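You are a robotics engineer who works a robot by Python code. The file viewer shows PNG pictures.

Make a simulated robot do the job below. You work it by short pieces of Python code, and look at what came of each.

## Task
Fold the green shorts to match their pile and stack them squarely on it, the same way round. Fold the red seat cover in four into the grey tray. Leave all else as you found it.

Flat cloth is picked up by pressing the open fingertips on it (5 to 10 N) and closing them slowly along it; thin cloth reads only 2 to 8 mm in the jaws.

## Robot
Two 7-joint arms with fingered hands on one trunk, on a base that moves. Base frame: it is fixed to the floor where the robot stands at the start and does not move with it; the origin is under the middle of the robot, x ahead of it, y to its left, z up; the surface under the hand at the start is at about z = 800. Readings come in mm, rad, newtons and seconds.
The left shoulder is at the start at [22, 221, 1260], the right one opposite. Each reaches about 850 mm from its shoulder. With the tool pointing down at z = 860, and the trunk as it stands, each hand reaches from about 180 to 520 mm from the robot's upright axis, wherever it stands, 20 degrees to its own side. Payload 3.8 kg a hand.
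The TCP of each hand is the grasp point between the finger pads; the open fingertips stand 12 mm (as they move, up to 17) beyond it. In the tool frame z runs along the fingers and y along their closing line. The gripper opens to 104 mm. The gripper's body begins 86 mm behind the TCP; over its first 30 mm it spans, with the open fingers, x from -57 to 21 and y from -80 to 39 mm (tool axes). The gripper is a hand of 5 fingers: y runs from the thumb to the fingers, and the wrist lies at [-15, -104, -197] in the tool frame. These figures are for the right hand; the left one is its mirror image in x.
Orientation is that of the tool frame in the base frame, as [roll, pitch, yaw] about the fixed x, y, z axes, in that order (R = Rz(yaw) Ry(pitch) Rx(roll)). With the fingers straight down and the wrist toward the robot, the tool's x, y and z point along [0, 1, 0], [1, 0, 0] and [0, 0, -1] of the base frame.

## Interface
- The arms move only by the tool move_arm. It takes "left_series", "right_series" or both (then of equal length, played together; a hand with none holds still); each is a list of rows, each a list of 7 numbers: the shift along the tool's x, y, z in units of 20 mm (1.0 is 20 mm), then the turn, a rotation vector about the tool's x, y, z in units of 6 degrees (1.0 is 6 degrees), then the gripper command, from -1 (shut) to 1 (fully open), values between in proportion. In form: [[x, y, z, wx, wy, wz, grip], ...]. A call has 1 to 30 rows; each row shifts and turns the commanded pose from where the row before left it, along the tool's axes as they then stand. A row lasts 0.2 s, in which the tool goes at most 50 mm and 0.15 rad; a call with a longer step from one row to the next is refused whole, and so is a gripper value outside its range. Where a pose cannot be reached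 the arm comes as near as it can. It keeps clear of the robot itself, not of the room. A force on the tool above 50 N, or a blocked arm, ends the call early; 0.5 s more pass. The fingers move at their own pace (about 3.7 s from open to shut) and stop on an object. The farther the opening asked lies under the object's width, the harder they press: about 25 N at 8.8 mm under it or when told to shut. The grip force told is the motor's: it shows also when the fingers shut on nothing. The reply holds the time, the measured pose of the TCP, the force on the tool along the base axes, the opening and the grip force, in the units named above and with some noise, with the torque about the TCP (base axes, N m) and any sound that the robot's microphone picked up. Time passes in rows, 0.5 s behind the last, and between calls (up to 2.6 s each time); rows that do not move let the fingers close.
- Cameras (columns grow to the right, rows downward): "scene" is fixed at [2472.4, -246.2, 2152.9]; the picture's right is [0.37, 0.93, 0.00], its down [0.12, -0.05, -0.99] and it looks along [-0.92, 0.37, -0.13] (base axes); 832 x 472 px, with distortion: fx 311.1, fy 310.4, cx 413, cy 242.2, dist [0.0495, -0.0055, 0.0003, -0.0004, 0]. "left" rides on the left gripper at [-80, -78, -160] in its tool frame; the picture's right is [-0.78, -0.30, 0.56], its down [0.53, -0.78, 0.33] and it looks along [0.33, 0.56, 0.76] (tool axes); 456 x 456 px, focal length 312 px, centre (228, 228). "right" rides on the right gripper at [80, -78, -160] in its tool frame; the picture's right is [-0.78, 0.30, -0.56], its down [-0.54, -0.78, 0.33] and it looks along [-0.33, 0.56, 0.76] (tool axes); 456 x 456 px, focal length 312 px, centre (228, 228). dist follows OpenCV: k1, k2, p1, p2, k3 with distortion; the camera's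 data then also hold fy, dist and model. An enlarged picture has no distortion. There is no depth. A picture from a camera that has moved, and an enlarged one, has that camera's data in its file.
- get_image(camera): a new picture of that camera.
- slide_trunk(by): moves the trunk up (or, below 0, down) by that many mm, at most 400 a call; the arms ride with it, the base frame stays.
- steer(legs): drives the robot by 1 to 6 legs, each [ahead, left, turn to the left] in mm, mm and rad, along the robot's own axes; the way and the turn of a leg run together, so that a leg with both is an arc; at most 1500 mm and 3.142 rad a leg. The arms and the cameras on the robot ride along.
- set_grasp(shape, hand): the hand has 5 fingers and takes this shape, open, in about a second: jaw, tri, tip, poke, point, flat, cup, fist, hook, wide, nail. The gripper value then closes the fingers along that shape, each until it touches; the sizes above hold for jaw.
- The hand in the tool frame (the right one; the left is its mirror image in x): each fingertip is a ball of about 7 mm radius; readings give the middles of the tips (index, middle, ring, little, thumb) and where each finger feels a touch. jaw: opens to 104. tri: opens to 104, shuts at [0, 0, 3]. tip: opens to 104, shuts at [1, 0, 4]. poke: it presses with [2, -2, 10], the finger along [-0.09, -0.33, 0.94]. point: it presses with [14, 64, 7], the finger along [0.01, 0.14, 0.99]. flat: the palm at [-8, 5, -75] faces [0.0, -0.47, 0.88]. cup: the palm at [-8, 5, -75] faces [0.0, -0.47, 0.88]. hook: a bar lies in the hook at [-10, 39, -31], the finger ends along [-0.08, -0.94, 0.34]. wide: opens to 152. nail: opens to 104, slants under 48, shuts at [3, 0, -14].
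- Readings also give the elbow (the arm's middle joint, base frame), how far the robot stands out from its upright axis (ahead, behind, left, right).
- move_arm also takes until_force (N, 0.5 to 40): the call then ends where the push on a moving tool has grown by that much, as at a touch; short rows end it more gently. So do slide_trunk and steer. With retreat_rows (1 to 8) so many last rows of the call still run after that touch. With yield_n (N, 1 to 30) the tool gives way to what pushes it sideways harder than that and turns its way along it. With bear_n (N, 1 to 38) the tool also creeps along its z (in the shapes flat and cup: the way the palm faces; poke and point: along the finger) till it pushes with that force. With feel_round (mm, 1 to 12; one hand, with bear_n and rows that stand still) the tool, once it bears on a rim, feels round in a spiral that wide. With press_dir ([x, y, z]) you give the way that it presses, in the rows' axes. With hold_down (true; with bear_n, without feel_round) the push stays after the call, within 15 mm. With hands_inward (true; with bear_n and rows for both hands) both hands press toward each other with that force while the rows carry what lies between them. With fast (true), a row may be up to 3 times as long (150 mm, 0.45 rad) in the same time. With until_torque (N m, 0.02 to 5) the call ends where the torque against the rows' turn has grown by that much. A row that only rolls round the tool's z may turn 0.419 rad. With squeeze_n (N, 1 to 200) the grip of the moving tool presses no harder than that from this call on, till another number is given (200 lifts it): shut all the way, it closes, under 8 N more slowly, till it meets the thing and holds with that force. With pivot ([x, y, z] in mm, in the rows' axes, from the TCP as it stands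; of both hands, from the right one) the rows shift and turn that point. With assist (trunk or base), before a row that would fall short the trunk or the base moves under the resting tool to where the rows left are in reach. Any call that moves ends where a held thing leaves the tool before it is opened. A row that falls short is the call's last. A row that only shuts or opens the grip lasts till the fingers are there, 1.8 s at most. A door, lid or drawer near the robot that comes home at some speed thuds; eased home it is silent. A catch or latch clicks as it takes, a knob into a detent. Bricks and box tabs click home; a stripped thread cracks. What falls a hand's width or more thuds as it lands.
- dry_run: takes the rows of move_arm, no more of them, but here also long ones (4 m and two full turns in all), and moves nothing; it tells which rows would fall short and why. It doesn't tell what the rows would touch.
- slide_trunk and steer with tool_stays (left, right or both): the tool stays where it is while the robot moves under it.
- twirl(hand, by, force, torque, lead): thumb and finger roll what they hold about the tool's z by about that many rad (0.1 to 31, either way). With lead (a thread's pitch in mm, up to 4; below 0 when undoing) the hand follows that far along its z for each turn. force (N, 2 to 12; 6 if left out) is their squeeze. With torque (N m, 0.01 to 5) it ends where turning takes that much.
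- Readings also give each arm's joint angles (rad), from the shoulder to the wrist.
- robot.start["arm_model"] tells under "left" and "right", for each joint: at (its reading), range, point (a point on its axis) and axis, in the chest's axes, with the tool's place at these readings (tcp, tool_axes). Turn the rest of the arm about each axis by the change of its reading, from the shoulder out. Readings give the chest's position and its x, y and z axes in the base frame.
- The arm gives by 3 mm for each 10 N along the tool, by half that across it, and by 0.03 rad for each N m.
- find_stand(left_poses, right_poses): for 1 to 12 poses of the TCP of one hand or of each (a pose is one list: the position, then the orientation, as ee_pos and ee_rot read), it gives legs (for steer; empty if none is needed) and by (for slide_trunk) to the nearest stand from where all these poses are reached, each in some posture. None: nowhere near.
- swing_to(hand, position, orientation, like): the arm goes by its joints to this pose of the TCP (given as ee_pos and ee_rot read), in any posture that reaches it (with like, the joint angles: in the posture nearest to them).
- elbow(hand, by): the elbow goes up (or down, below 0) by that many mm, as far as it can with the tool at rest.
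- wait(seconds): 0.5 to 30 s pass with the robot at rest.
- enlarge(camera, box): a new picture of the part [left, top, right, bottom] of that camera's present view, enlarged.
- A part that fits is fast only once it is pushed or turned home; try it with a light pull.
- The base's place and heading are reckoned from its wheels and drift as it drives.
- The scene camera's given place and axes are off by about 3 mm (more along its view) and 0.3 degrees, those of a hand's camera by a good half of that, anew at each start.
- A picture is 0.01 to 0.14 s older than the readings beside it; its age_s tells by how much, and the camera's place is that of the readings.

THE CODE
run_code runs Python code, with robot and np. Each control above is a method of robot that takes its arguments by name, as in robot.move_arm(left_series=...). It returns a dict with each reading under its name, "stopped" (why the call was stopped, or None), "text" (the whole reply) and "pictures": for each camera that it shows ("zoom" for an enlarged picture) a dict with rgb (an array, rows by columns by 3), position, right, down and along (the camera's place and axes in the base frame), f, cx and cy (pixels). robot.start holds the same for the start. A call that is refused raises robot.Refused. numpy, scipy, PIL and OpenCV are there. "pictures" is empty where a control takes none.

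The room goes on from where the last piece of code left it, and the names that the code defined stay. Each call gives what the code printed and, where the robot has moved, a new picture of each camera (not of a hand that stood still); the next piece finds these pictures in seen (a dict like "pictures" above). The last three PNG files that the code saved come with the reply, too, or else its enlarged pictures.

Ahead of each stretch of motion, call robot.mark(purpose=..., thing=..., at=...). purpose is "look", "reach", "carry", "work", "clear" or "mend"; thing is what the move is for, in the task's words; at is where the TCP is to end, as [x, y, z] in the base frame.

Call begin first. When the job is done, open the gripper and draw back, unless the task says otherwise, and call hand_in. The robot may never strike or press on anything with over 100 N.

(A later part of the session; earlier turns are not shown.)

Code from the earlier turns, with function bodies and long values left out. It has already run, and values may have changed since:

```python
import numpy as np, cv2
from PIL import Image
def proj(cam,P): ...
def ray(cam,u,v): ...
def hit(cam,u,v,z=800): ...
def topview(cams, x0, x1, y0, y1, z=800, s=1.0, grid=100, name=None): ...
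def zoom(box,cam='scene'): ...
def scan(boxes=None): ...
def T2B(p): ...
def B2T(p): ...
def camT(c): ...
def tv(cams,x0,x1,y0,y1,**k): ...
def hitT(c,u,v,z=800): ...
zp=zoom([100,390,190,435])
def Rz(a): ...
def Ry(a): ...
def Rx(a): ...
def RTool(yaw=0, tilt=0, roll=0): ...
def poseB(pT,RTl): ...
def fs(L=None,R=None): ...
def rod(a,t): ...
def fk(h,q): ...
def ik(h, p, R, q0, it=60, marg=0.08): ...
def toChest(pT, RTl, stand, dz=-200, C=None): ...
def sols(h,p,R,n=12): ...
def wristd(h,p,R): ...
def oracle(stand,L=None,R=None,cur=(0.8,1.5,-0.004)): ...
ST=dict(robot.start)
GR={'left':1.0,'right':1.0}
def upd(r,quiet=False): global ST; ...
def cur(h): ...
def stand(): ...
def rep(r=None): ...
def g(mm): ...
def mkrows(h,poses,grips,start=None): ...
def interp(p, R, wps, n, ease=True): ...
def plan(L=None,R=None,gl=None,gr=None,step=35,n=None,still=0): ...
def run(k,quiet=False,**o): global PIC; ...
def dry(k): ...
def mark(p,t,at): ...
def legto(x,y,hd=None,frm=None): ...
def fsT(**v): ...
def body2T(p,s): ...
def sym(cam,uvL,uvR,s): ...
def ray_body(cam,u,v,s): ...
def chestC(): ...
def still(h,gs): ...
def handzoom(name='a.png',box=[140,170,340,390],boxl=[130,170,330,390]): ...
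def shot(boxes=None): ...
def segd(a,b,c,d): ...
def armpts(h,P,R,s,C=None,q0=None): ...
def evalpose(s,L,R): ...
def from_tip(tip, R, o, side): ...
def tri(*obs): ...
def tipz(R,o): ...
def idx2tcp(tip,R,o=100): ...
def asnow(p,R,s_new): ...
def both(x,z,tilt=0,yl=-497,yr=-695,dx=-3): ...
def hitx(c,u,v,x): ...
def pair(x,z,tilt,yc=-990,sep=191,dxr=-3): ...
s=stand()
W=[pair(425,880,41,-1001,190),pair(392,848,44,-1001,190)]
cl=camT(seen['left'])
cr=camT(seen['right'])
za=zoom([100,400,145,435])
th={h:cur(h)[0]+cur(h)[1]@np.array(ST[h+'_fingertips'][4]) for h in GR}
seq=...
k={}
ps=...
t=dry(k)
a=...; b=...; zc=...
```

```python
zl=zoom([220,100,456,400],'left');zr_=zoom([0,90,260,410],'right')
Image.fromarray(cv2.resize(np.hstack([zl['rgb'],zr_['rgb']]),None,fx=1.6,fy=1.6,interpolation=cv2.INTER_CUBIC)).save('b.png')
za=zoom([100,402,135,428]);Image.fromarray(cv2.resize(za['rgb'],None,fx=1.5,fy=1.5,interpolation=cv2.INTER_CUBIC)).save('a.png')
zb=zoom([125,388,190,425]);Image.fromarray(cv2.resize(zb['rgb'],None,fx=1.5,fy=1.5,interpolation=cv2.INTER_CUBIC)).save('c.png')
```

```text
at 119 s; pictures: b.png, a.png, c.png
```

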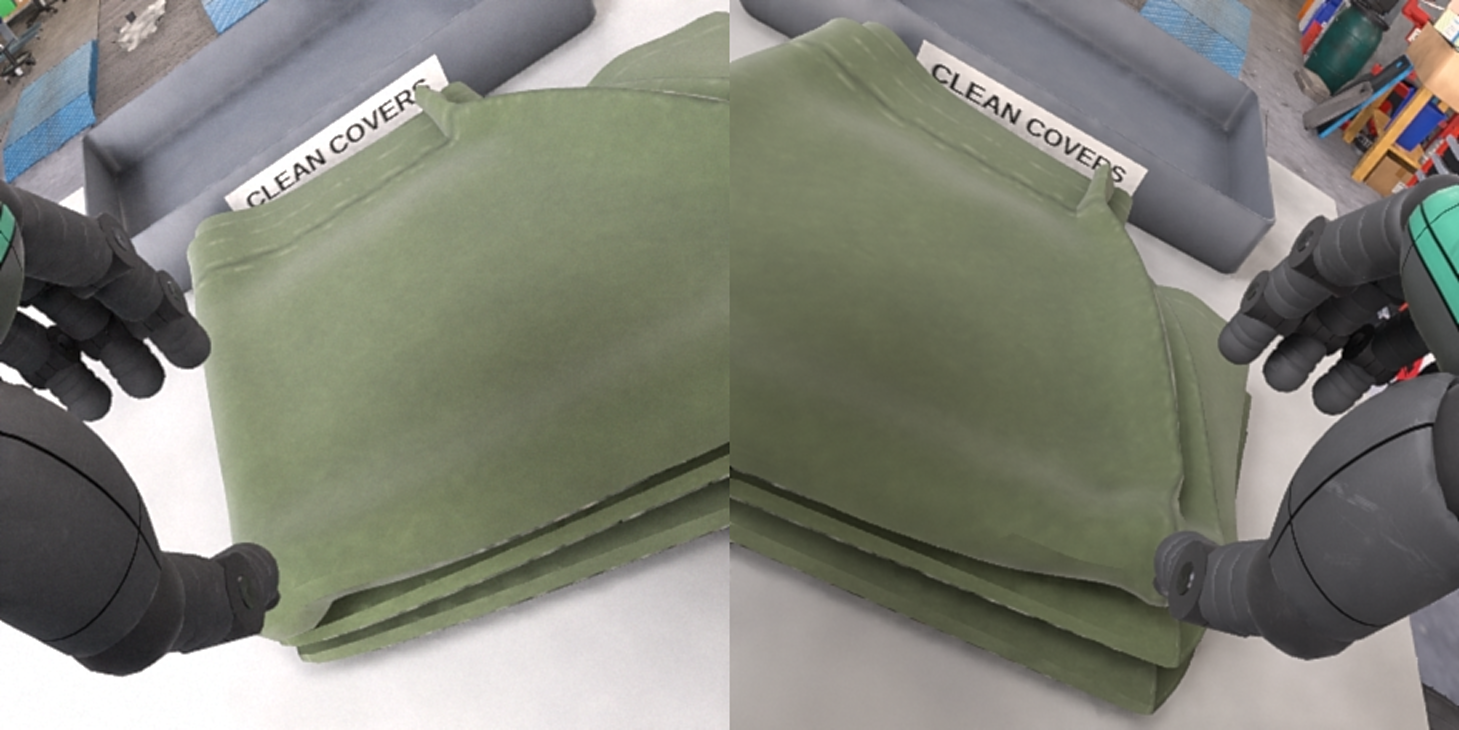

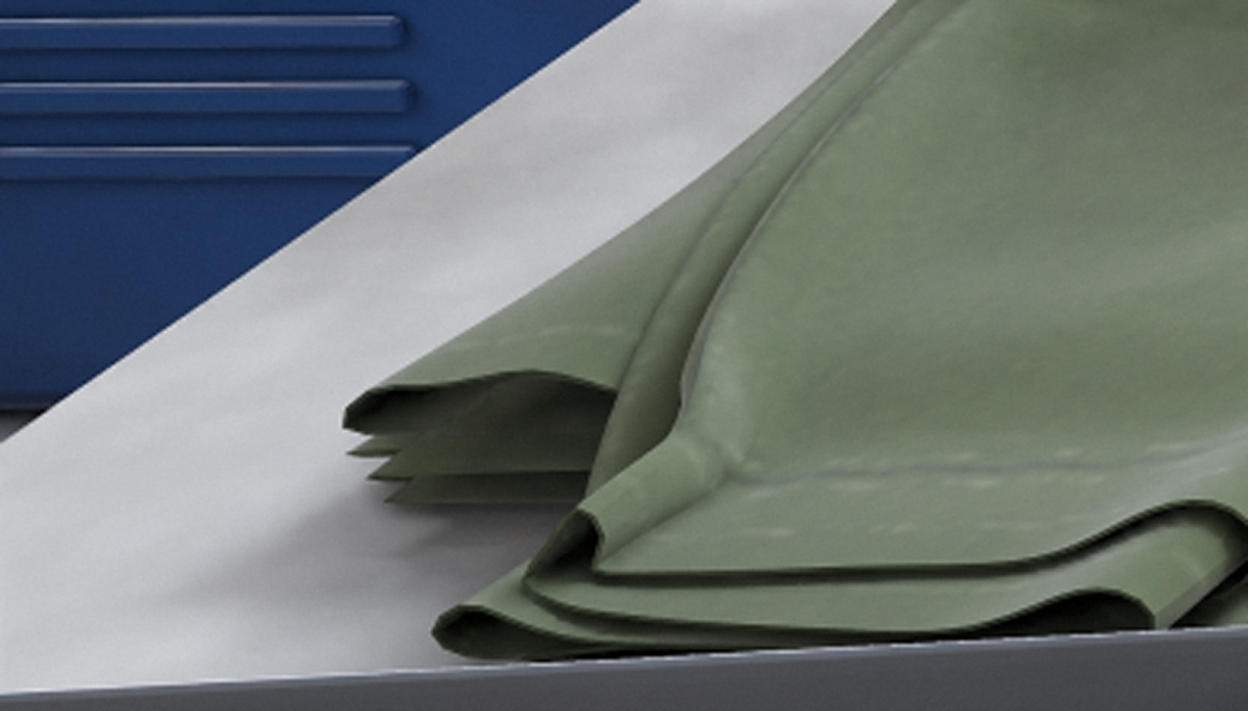

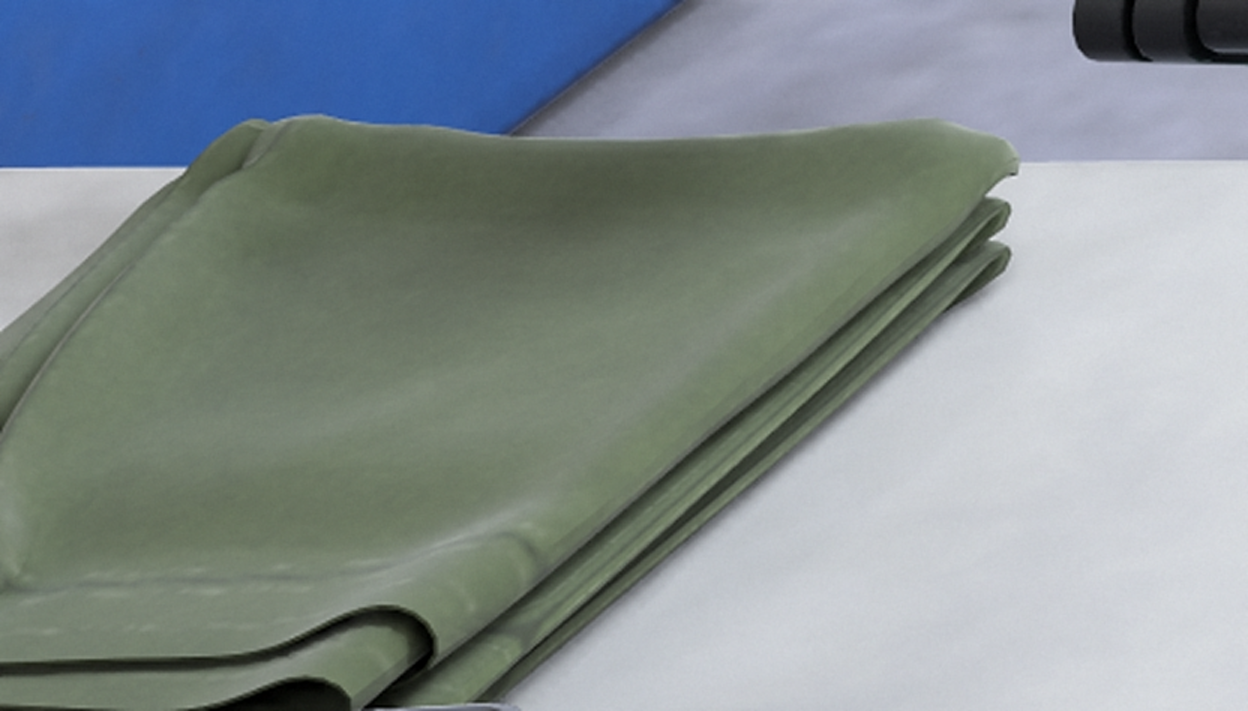

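```python
ims=[zoom([104,410,122,424]) for _ in range(5)]
m=np.mean([i['rgb'].astype(float) for i in ims],0)
m=np.clip((m/m.max())**0.55*1.35*255-40,0,255).astype(np.uint8)
Image.fromarray(cv2.resize(m,None,fx=1.4,fy=1.4,interpolation=cv2.INTER_CUBIC)).save('a.png')
print(tri((zb,1018/1.5,160/1.5),(zl,275/1.6,635/1.6)),tri((zb,255/1.5,122/1.5),(zr_,(1170-zl['rgb'].shape[1]*1.6)/1.6,603/1.6)))
```

```text
(array([ 362.7, -878. ,  841.4]), [1.4, 1.4]) (array([  366.6, -1133.8,   854. ]), [13.2, 13.2])
at 119 s; pictures: a.png
```

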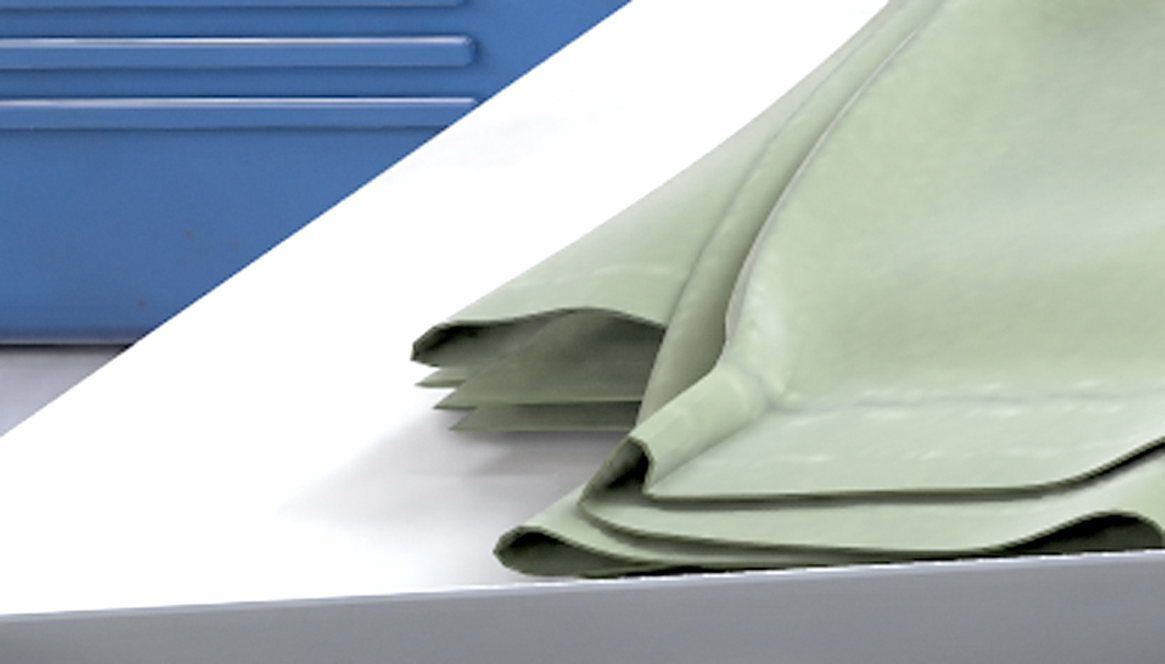

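```python
mark('work','green shorts',[350,-1094,852])
W=[pair(350,905,8,-1000,194,0),pair(350,875,0,-1000,194,0)]
k=plan(L=[w[0] for w in W],R=[w[1] for w in W],n=6)
t=dry(k)
if 'every row' in t:
    run(k,quiet=True)
    run({h+'_series':still(h,[GR[h]]*12) for h in GR},bear_n=6)
    W=[pair(352,885,0,-1000,194,0),pair(365,945,0,-1000,200,0)]
    mark('clear','green shorts',W[-1][1][0])
    run(plan(L=[w[0] for w in W],R=[w[1] for w in W],n=5))
    zb2=zoom([90,375,200,445]);Image.fromarray(cv2.resize(zb2['rgb'],None,fx=1.5,fy=1.5,interpolation=cv2.INTER_CUBIC)).save('b.png')
```

```text
dry: every row is in reach
left fingertips at the last pose, as now bent (base frame): [[14.0, -986.0, 874.0], [20.0, -970.0, 872.0], [26.0, -955.0, 875.0], [35.0, -940.0, 885.0], [-44.0, -956.0, 874.0]]
right fingertips at the last pose, as now bent (base frame): [[-54.0, -1154.0, 870.0], [-60.0, -1170.0, 868.0], [-67.0, -1186.0, 870.0], [-71.0, -1201.0, 881.0], [-117.0, -1136.0, 871.0]]
left [ 349.5 -904.7  852.9] z [ 0.01 -0.09 -1.  ] y [1.   0.   0.01] F [-0.5 -0.1  3.4] open 48.2 gf 0.0 q [ 1.32  0.82 -0.99  2.15  0.79 -1.55  1.13]
right [  348.8 -1094.9   850.2] z [ 0.    0.09 -1.  ] y [1. 0. 0.] F [0.1 0.3 2.4] open 49.8 gf 0.0 q [-0.84  2.37  1.1   2.12  1.11 -1.07  1.52]
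stand [-1.8310e+02 -1.0105e+03 -1.0000e-01] chest [ -135. -1011.  1053.] t 124.0
  | left joints allow a turn about the tool's z of: [3.84, -1.92] / right joints allow a turn about the tool's z of: [0.698, -2.269] / stops so far: 1
left [ 365.4 -901.   945.5] z [-0.01 -0.09 -1.  ] y [ 1.   -0.01 -0.01] F [-0.5 -0.4  0. ] open 50.1 gf 0.1 q [ 1.5   0.74 -0.88  2.03  0.96 -1.71  1.03]
right [  365.4 -1100.    942.3] z [-0.01  0.09 -1.  ] y [ 1.   -0.   -0.01] F [ 0.1  0.4 -0.2] open 49.8 gf 0.0 q [-0.71  2.37  1.22  2.    1.39 -1.17  1.32]
stand [-1.8310e+02 -1.0105e+03 -1.0000e-01] chest [ -134. -1011.  1052.] t 125.4
  | left joints allow a turn about the tool's z of: [3.491, -2.443] / right joints allow a turn about the tool's z of: [0.524, -2.094] / stops so far: 1
at 125 s; pictures: scene, right, left, b.png
```

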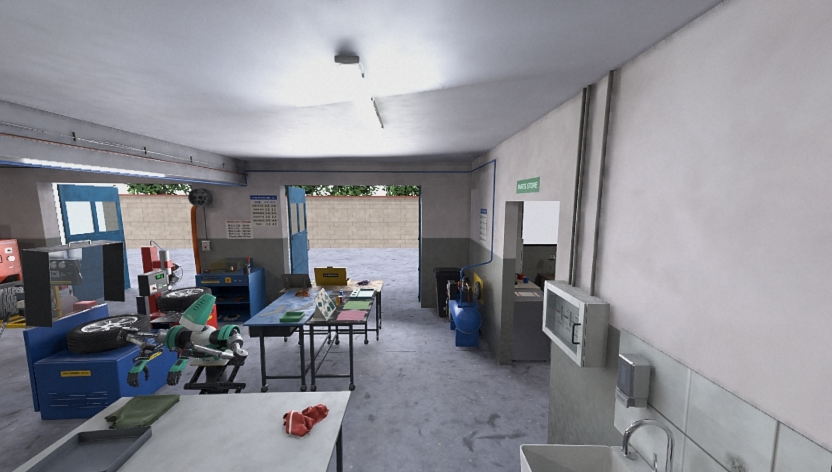

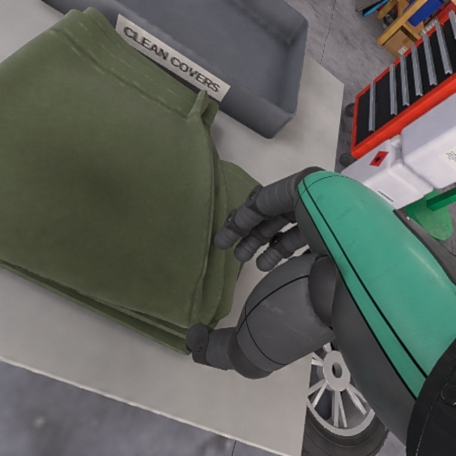

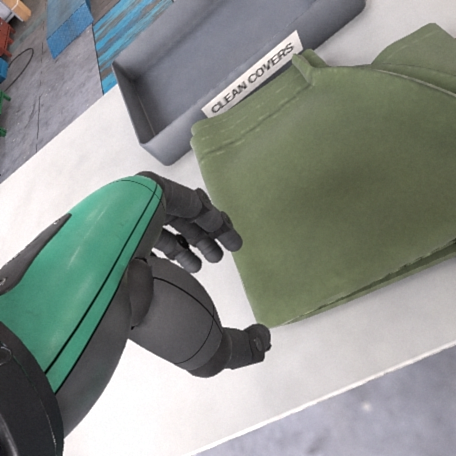

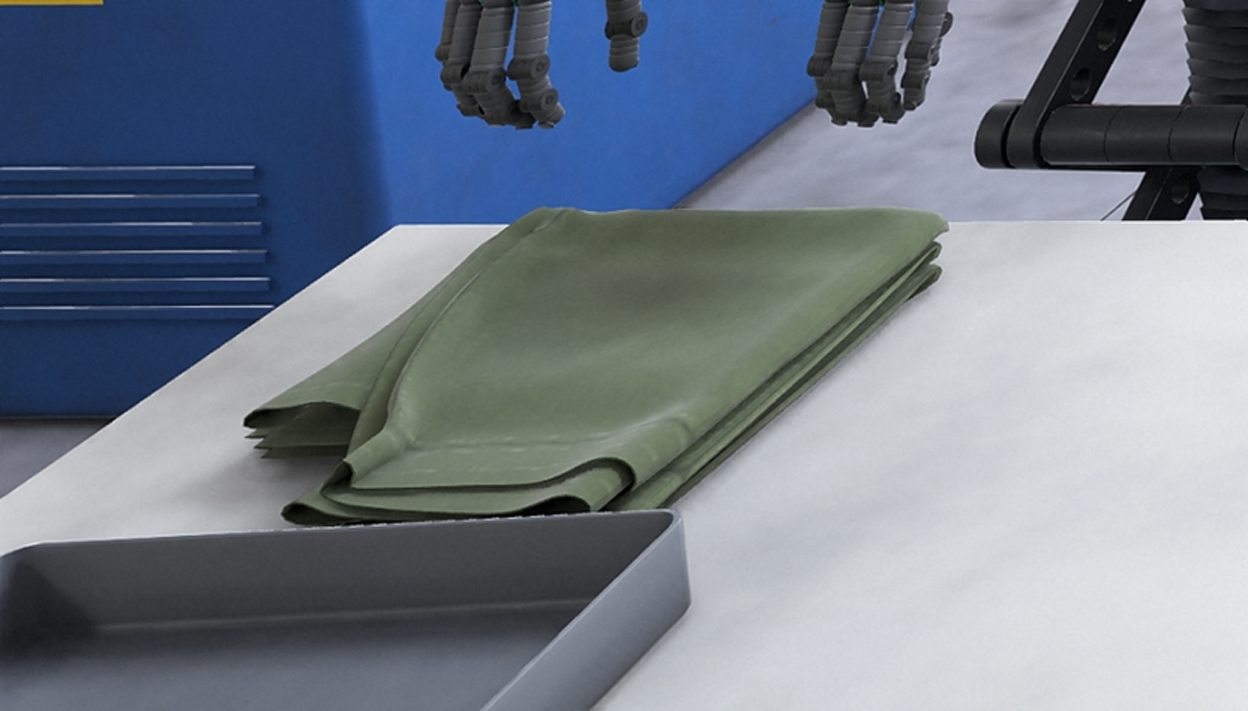

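```python
zl=zoom([330,0,456,126],'left');zr_=zoom([180,130,290,240],'right')
Image.fromarray(cv2.resize(np.hstack([zl['rgb'],zr_['rgb']]),None,fx=1.4,fy=1.4,interpolation=cv2.INTER_CUBIC)).save('b.png')
a=tv(seen['left'],330,680,-1230,-840,z=842,s=1.8,grid=20);b=tv(seen['right'],330,680,-1230,-840,z=842,s=1.8,grid=20)
Image.fromarray(np.hstack([a,b])).save('a.png')
print(tri((zb2,300/1.5,401/1.5),(seen['left'],431,23)),tri((zb2,300/1.5,401/1.5),(seen['right'],235,164)))
```

```text
(array([  551.6, -1147. ,   846.6]), [5.4, 5.4]) (array([  565.2, -1113.2,   849.3]), [13.9, 13.9])
at 125 s; pictures: b.png, a.png
```

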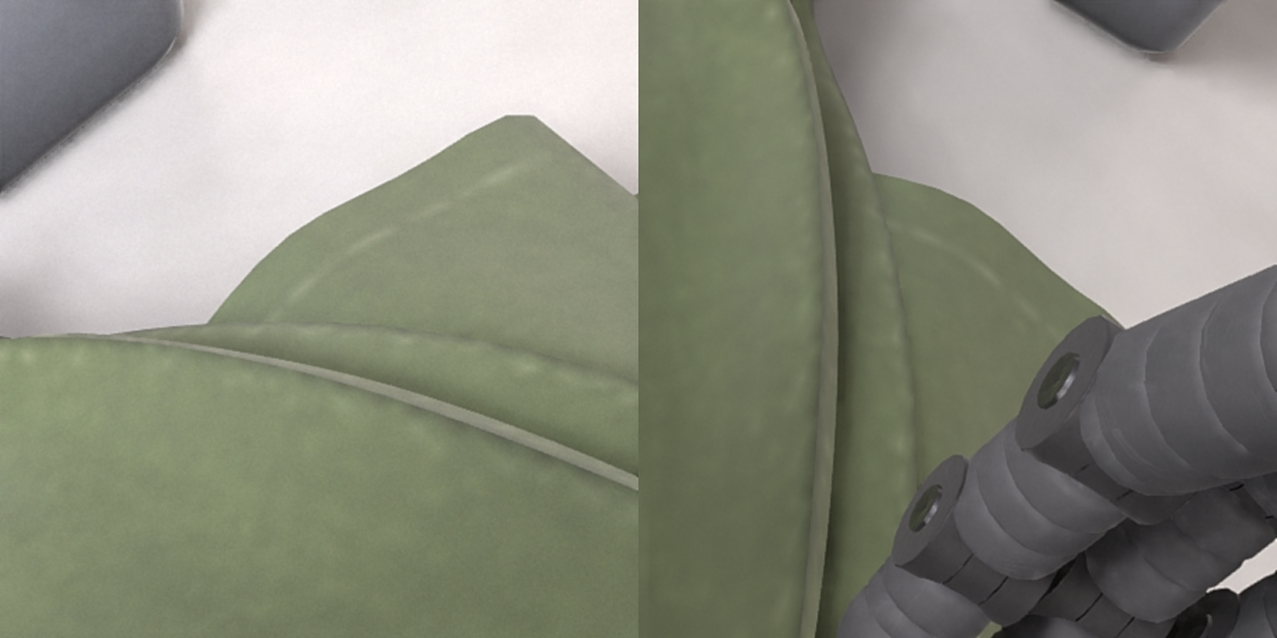

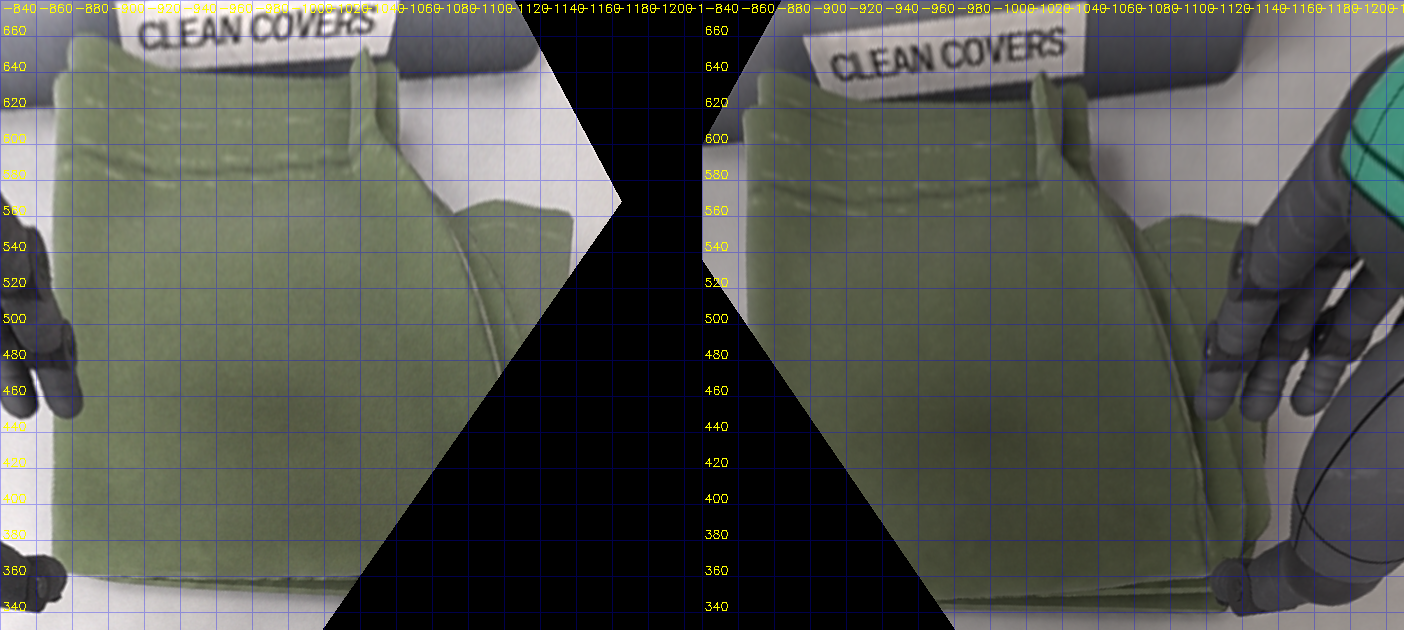

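```python
mark('mend','green shorts',[570,-1105,900])
r=upd(robot.steer(legs=[legto(15,-1005,0)]),quiet=True)
r=upd(robot.set_grasp(shape='hook',hand='right'));GR['right']=1.0
print(ST['right_fingertips'])
```

```text
left [ 565.7 -892.4  945.7] z [-0.   -0.09 -1.  ] y [ 1. -0. -0.] F [-0.2 -0.2 -0.1] open 50.1 gf 0.0 q [ 1.5   0.74 -0.88  2.03  0.96 -1.71  1.03]
right [  566.9 -1091.8   942. ] z [-0.01  0.09 -1.  ] y [ 1.   -0.   -0.01] F [-0.1  0.2 -0.1] open 40.0 gf 0.0 q [-0.71  2.37  1.21  2.    1.39 -1.16  1.32]
stand [ 1.5100e+01 -1.0084e+03 -3.0000e-01] chest [   66. -1005.  1052.] t 129.5
  | stops so far: 1
[[8.3, 34.9, -15.7], [-10.0, 40.6, -6.5], [-28.7, 32.3, -15.0], [-47.3, 24.9, -29.6], [49.5, 49.1, -41.4]]
at 130 s; pictures: scene, right, left
```

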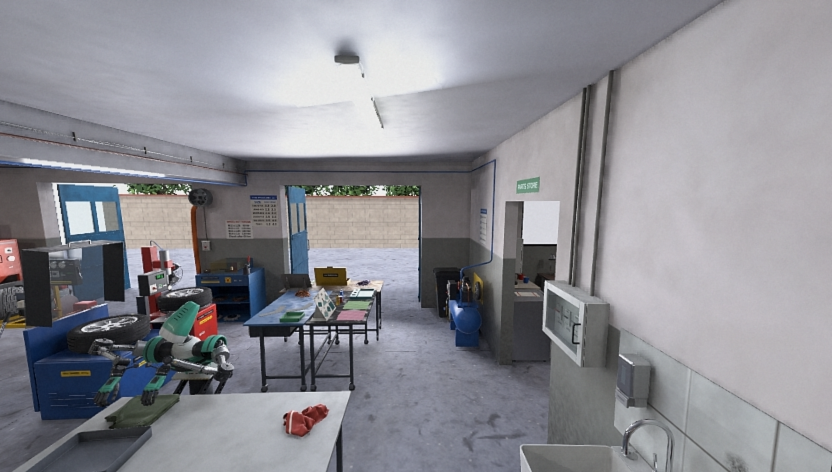

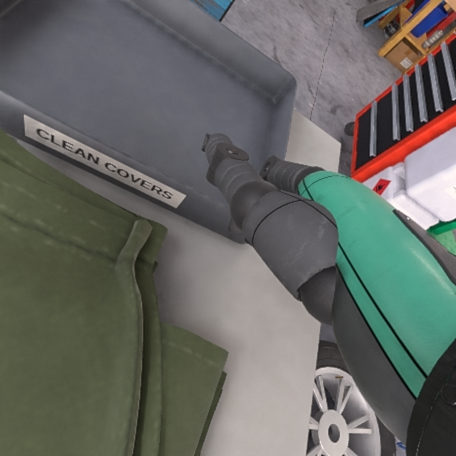

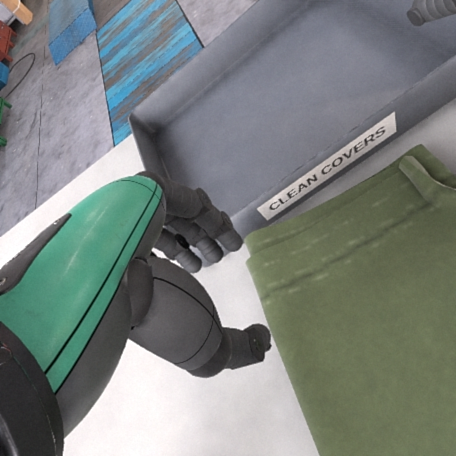

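```python
def idx2tcp(tip,R,o=100): return np.array(tip,float)-R@np.array([6,o/2+7,4.])
Image.fromarray(tv(seen['right'],470,700,-1230,-1000,z=842,s=3,grid=20)).save('a.png')
for tl in [-35,-42,-50]:
    Rh=RTool(0,tl,0)
    W=[[600,-1098,900],[590,-1098,840],[530,-1098,839],[525,-1160,842],[580,-1170,850]]
    k=plan(R=[(idx2tcp(p,Rh,70),Rh) for p in W],gr=g(70),n=24)
    print(tl,robot.dry_run(**k)['text'].split('\n')[0])
```

```text
-35 right hand would fall short: row 11 (row 11: joint 2 at its end (1 is at the shoulder); short by 7.0 mm and 0.052 rad; another posture of the arm reaches the last pose; with assist the robot looks for a place from which the rows are in reach)
-42 right hand would fall short: row 10, 11, 12 (row 10: joint 2 at its end (1 is at the shoulder); short by 1.0 mm and 0.07 rad; another posture of the arm reaches the last pose; with assist the robot looks for a place from which the rows are in reach)
-50 right hand would fall short: row 9, 10, 11, 12, 13 (row 9: joint 2 at its end (1 is at the shoulder); short by 1.0 mm and 0.07 rad; another posture of the arm reaches the last pose; with assist the robot looks for a place from which the rows are in reach)
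at 130 s; pictures: scene, a.png
```

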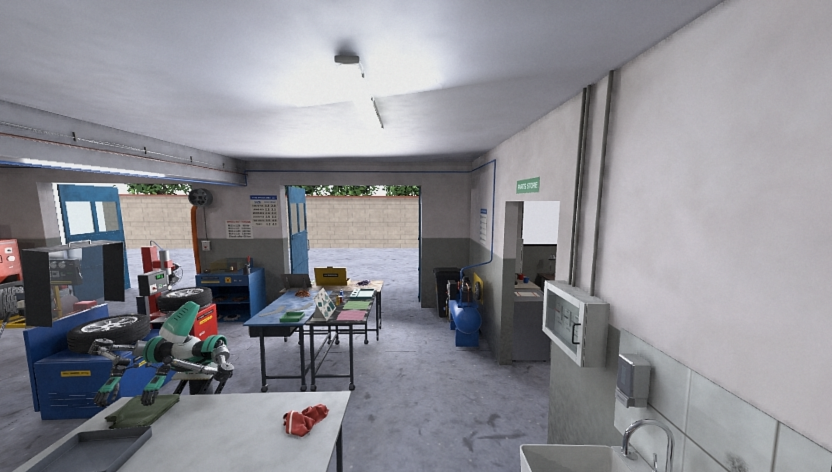

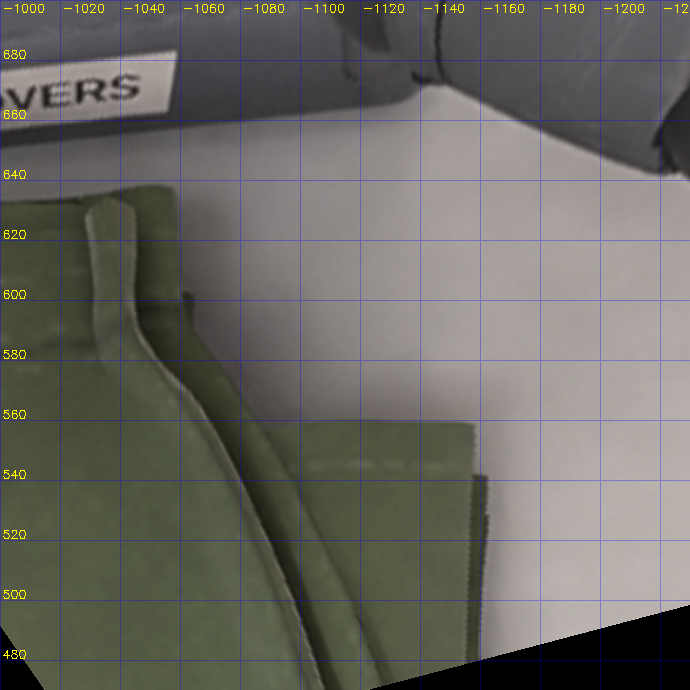

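```python
z1=zoom([110,210,250,420],'right');z2=zoom([135,235,185,300],'right')
def br(m): return np.clip((m.astype(float)/160)**0.7*255,0,255).astype(np.uint8)
Image.fromarray(cv2.resize(np.hstack([br(z1['rgb']),br(z2['rgb'])]),None,fx=1.6,fy=1.6,interpolation=cv2.INTER_CUBIC)).save('b.png')
```

```text
at 130 s; pictures: b.png
```

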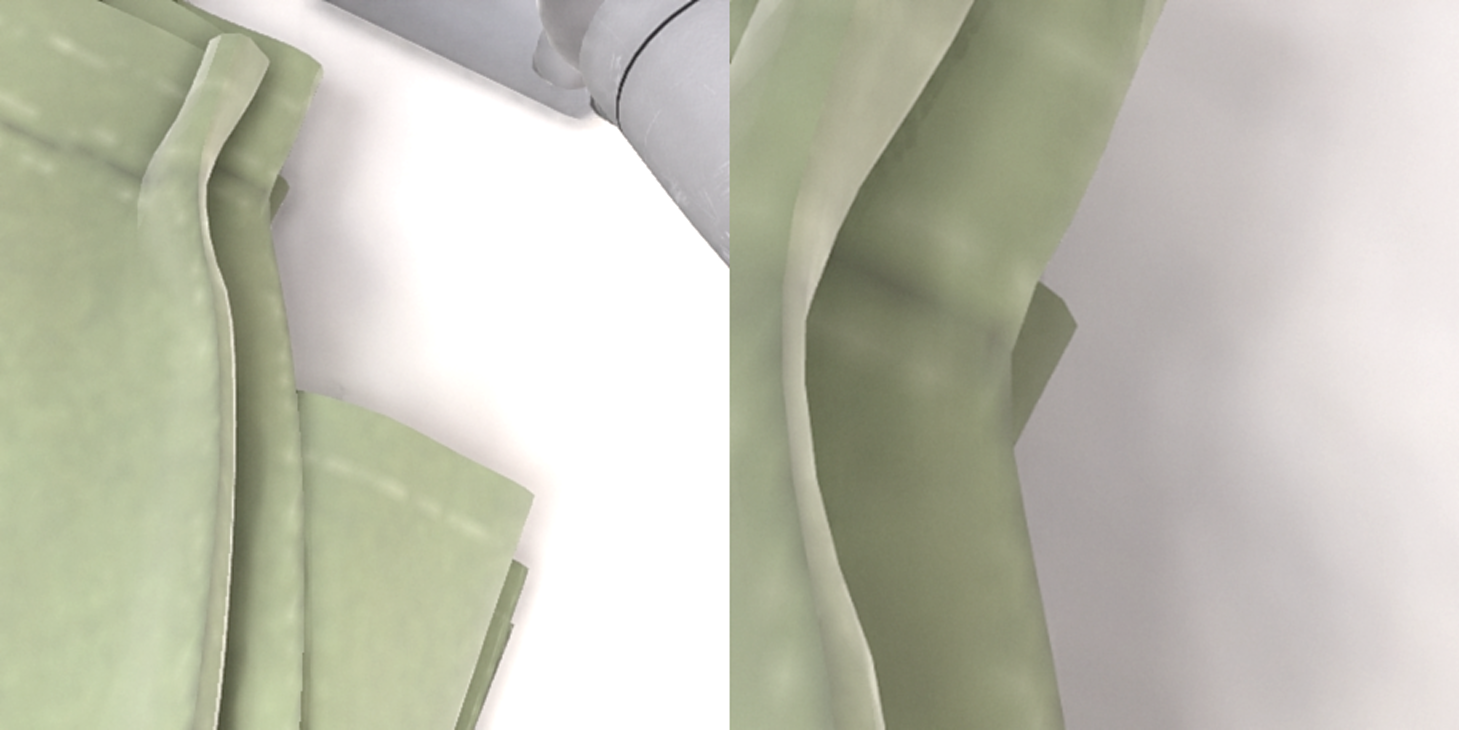

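```python
s=stand();C=chestC()
for yw,tl in [(15,-45),(25,-45),(15,-38)]:
    Rh=RTool(yw,tl,0)
    P=idx2tcp([590,-1095,840],Rh,70)
    print(yw,tl,P.round(),int(wristd('right',*toChest(P,Rh,s,C=C))))
    for q,pts in sols('right',*toChest(P,Rh,s,C=C),n=14):
        if q[1]<1.5 and abs(q[4])<2.2 and q[5]<0: print('   ',q.round(2),(C[1]@pts[3]+C[0]).round())
```

```text
15 -45 [  566. -1108.   873.] 543
    [ 1.72  0.39 -1.22  1.21  1.42 -1.93  0.54] [ 371. -300. 1016.]
    [ 1.72  0.39 -1.23  1.21  1.43 -1.92  0.54] [ 371. -300. 1017.]
    [ 1.74  0.39 -1.27  1.21  1.46 -1.9   0.54] [ 371. -302. 1022.]
    [ 1.73  0.39 -1.25  1.22  1.45 -1.91  0.54] [ 371. -302. 1020.]
    [ 1.72  0.38 -1.22  1.21  1.42 -1.93  0.54] [ 371. -300. 1016.]
    [ 1.75  0.4  -1.27  1.22  1.47 -1.9   0.55] [ 371. -302. 1023.]
    [ 1.92  0.42 -1.55  1.21  1.69 -1.76  0.54] [ 369. -308. 1063.]
    [ 1.81  0.41 -1.38  1.21  1.56 -1.84  0.55] [ 371. -305. 1039.]
25 -45 [  568. -1112.   873.] 546
    [ 1.73  0.37 -1.24  1.19  1.41 -1.93  0.37] [ 373. -294. 1019.]
    [ 2.08  0.38 -1.83  1.2   1.89 -1.63  0.34] [ 367. -297. 1101.]
    [ 1.89  0.4  -1.51  1.2   1.63 -1.79  0.37] [ 372. -301. 1056.]
    [ 1.82  0.39 -1.4   1.19  1.54 -1.84  0.37] [ 373. -299. 1041.]
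    [ 1.76  0.37 -1.29  1.19  1.45 -1.9   0.37] [ 373. -296. 1026.]
    [ 1.78  0.38 -1.32  1.19  1.48 -1.88  0.37] [ 373. -297. 1030.]
    [ 1.95  0.4  -1.61  1.19  1.71 -1.74  0.37] [ 371. -301. 1070.]
15 -38 [  562. -1109.   869.] 513
    [ 1.59  0.44 -1.06  1.39  1.27 -1.93  0.58] [ 362. -317.  987.]
    [ 1.61  0.45 -1.08  1.4   1.29 -1.91  0.59] [ 362. -319.  991.]
    [ 1.62  0.45 -1.1   1.39  1.31 -1.9   0.59] [ 362. -320.  994.]
    [ 2.18  0.48 -1.92  1.4   1.91 -1.46  0.58] [ 351. -327. 1122.]
    [ 1.6   0.44 -1.08  1.4   1.28 -1.92  0.59] [ 362. -318.  990.]
    [ 1.59  0.44 -1.06  1.4   1.27 -1.93  0.58] [ 362. -317.  987.]
    [ 1.97  0.52 -1.61  1.39  1.68 -1.62  0.61] [ 358. -335. 1073.]
at 130 s; pictures: none, as the robot has not moved
```

```python
Rh=RTool(15,-45,0)
P=idx2tcp([600,-1095,940],Rh,100)
mark('mend','green shorts',P)
pl,Rl=cur('left');pr,Rr_=cur('right')
run(plan(L=[([540,-790,960],RTool(0,0,0))],R=[(pr+[0,-10,45],Rr_)],n=4),quiet=True)
upd(robot.set_grasp(shape='jaw',hand='right'),True)
pb=poseB(P,Rh)
r=upd(robot.swing_to(hand='right',position=pb[:3],orientation=pb[3:],like=[2.0,0.45,-1.55,1.15,1.75,-1.8,0.5]))
Image.fromarray(tv(seen['right'],470,700,-1230,-1000,z=842,s=3,grid=20)).save('a.png') if False else None
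```

```text
left [ 540.1 -790.1  959.6] z [ 0. -0. -1.] y [ 1. -0.  0.] F [-0.4 -0.1 -0.1] open 50.1 gf 0.0 q [ 1.44  1.04 -0.74  2.14  1.1  -1.69  0.87]
right [  564.9 -1110.8   983.4] z [-0.68 -0.18 -0.71] y [ 0.68  0.18 -0.71] F [ 0.1 -2.3  0.8] open 101.4 gf 0.0 q [ 2.16  0.36 -1.62  1.09  1.87 -1.88  0.49]
stand [ 1.5200e+01 -1.0084e+03 -3.0000e-01] chest [   67. -1005.  1052.] t 137.3
  | stops so far: 1
at 137 s; pictures: scene, right, left
```

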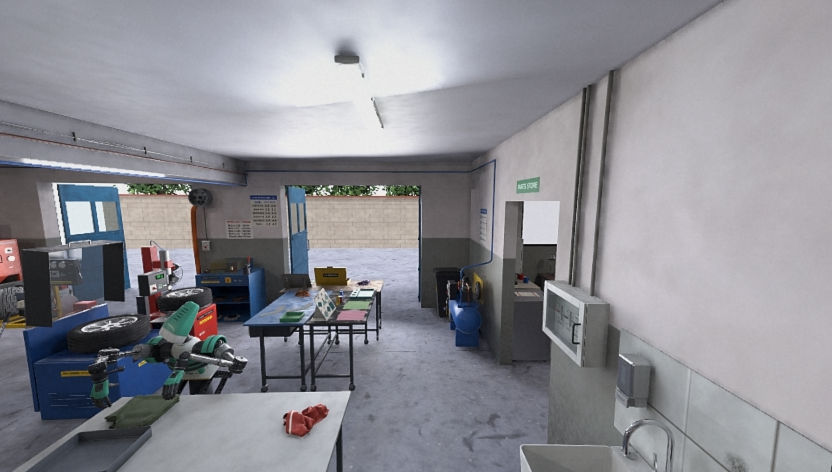

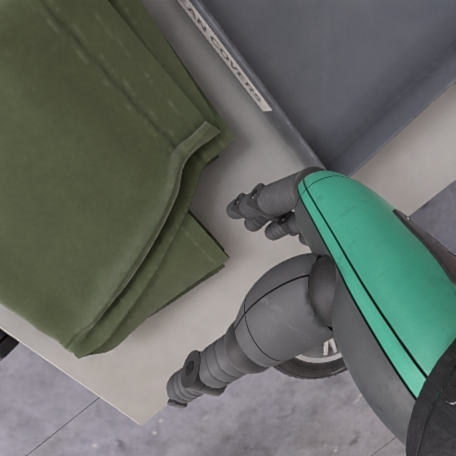

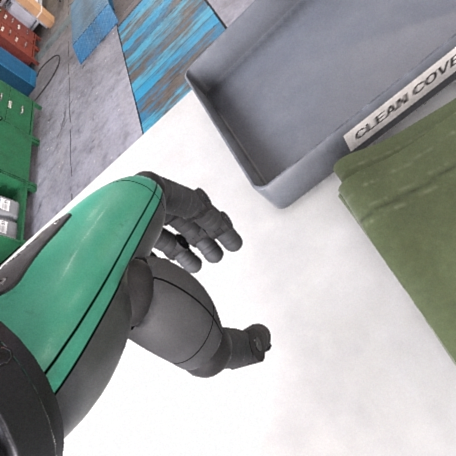

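```python
cr=camT(seen['right'])
print('hem',hit(cr,229,257,840).round(),hit(cr,189,210,848).round())
k=plan(R=[(idx2tcp([592,-1098,900],Rh,66),Rh),(idx2tcp([582,-1100,840],Rh,66),Rh)],gr=g(66),n=8,still=1)
t=dry(k)
if 'every row' in t:
    mark('mend','green shorts',idx2tcp([582,-1100,840],Rh,66));run(k)
    za=zoom([92,398,142,435]);Image.fromarray(cv2.resize(br(za['rgb']),None,fx=1.5,fy=1.5,interpolation=cv2.INTER_CUBIC)).save('a.png')
    Image.fromarray(cv2.resize(br(zoom([120,160,330,370],'right')['rgb']),None,fx=1.5,fy=1.5,interpolation=cv2.INTER_CUBIC)).save('b.png')
```

```text
hem [  563. -1166.   840.] [  565. -1094.   848.]
dry: every row is in reach
right fingertips at the last pose, as now bent (base frame): [[142.0, -1239.0, 828.0], [140.0, -1256.0, 826.0], [141.0, -1274.0, 828.0], [150.0, -1290.0, 844.0], [60.0, -1235.0, 911.0]]
left [ 540.1 -790.1  959.5] z [ 0. -0. -1.] y [ 1. -0.  0.] F [-0.1 -0.   0.1] open 50.1 gf 0.0 q [ 1.44  1.04 -0.75  2.14  1.1  -1.69  0.87]
right [  559.  -1112.3   870. ] z [-0.68 -0.18 -0.71] y [ 0.68  0.19 -0.71] F [-0.  -2.4  1. ] open 65.5 gf 0.1 q [ 1.99  0.45 -1.68  1.26  1.78 -1.69  0.55]
stand [ 1.5200e+01 -1.0084e+03 -3.0000e-01] chest [   66. -1005.  1053.] t 139.6
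  | right joints allow a turn about the tool's z of: [1.396, -1.396] / stops so far: 1
at 140 s; pictures: scene, right, a.png, b.png
```

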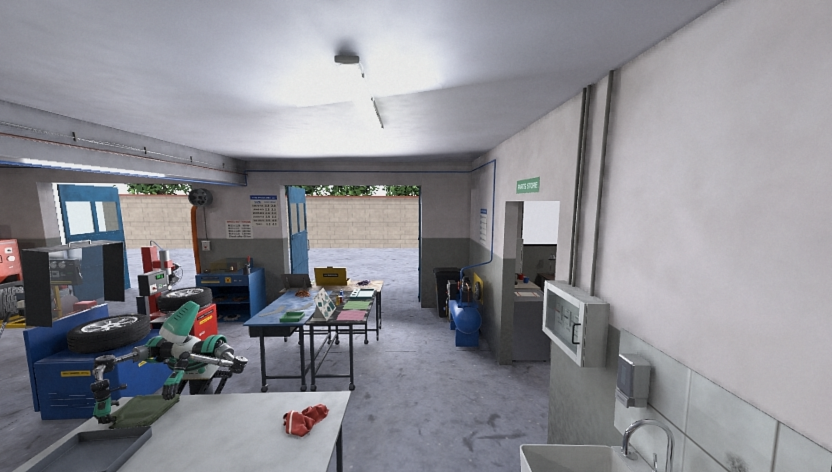

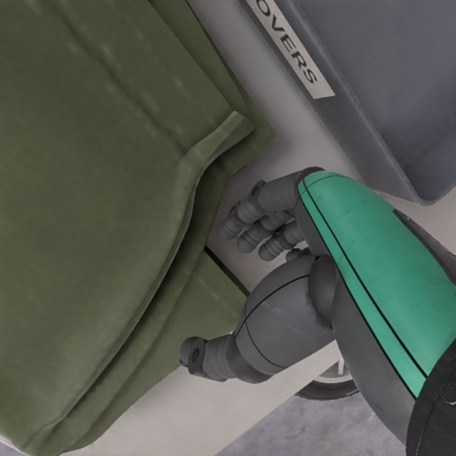

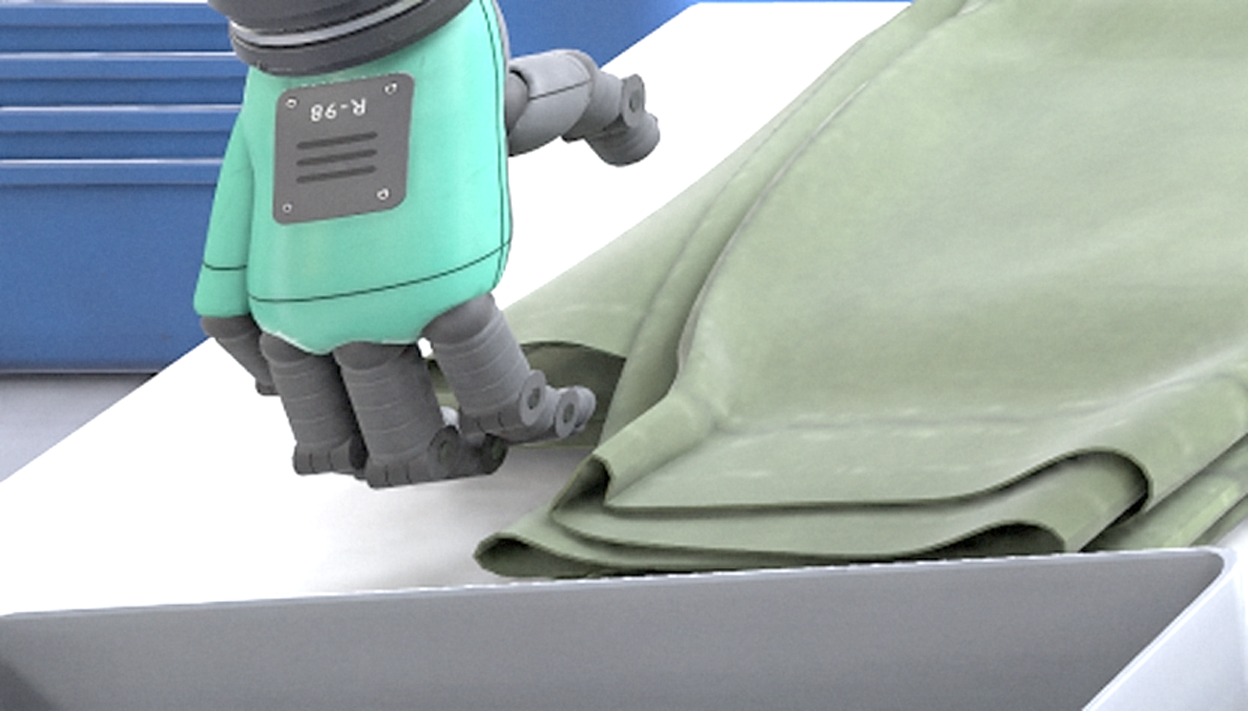

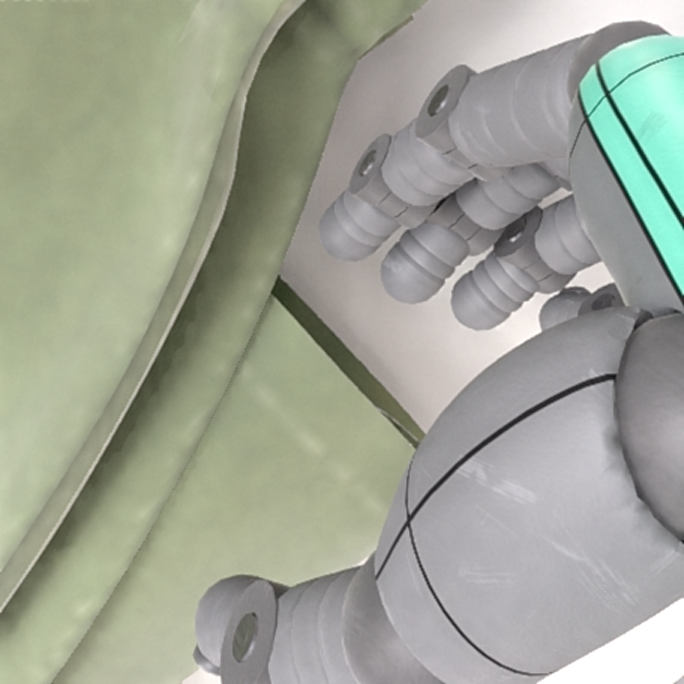

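```python
mark('mend','green shorts',idx2tcp([548,-1104,862],Rh,66))
k=plan(R=[(idx2tcp([550,-1104,839],Rh,66),Rh),(idx2tcp([546,-1104,862],Rh,66),Rh)],n=8)
run(k,until_force=4)
def lookcorner():
    za=zoom([92,398,142,435]);Image.fromarray(cv2.resize(br(za['rgb']),None,fx=1.5,fy=1.5,interpolation=cv2.INTER_CUBIC)).save('a.png')
    Image.fromarray(cv2.resize(br(zoom([120,160,330,370],'right')['rgb']),None,fx=1.5,fy=1.5,interpolation=cv2.INTER_CUBIC)).save('b.png')
    return za
za=lookcorner()
```

```text
left [ 540.  -790.1  959.6] z [ 0. -0. -1.] y [ 1. -0.  0.] F [-0.1 -0.   0.2] open 50.1 gf 0.1 q [ 1.44  1.04 -0.75  2.14  1.1  -1.69  0.87]
right [  522.5 -1115.9   893.4] z [-0.68 -0.18 -0.71] y [ 0.68  0.19 -0.71] F [ 0.2 -2.2  0.7] open 65.8 gf 0.0 q [ 2.02  0.55 -1.64  1.46  1.8  -1.73  0.65]
stand [ 1.5100e+01 -1.0084e+03 -3.0000e-01] chest [   66. -1005.  1053.] t 142.2
  | right joints allow a turn about the tool's z of: [1.396, -1.571] / stops so far: 1
at 142 s; pictures: scene, right, a.png, b.png
```

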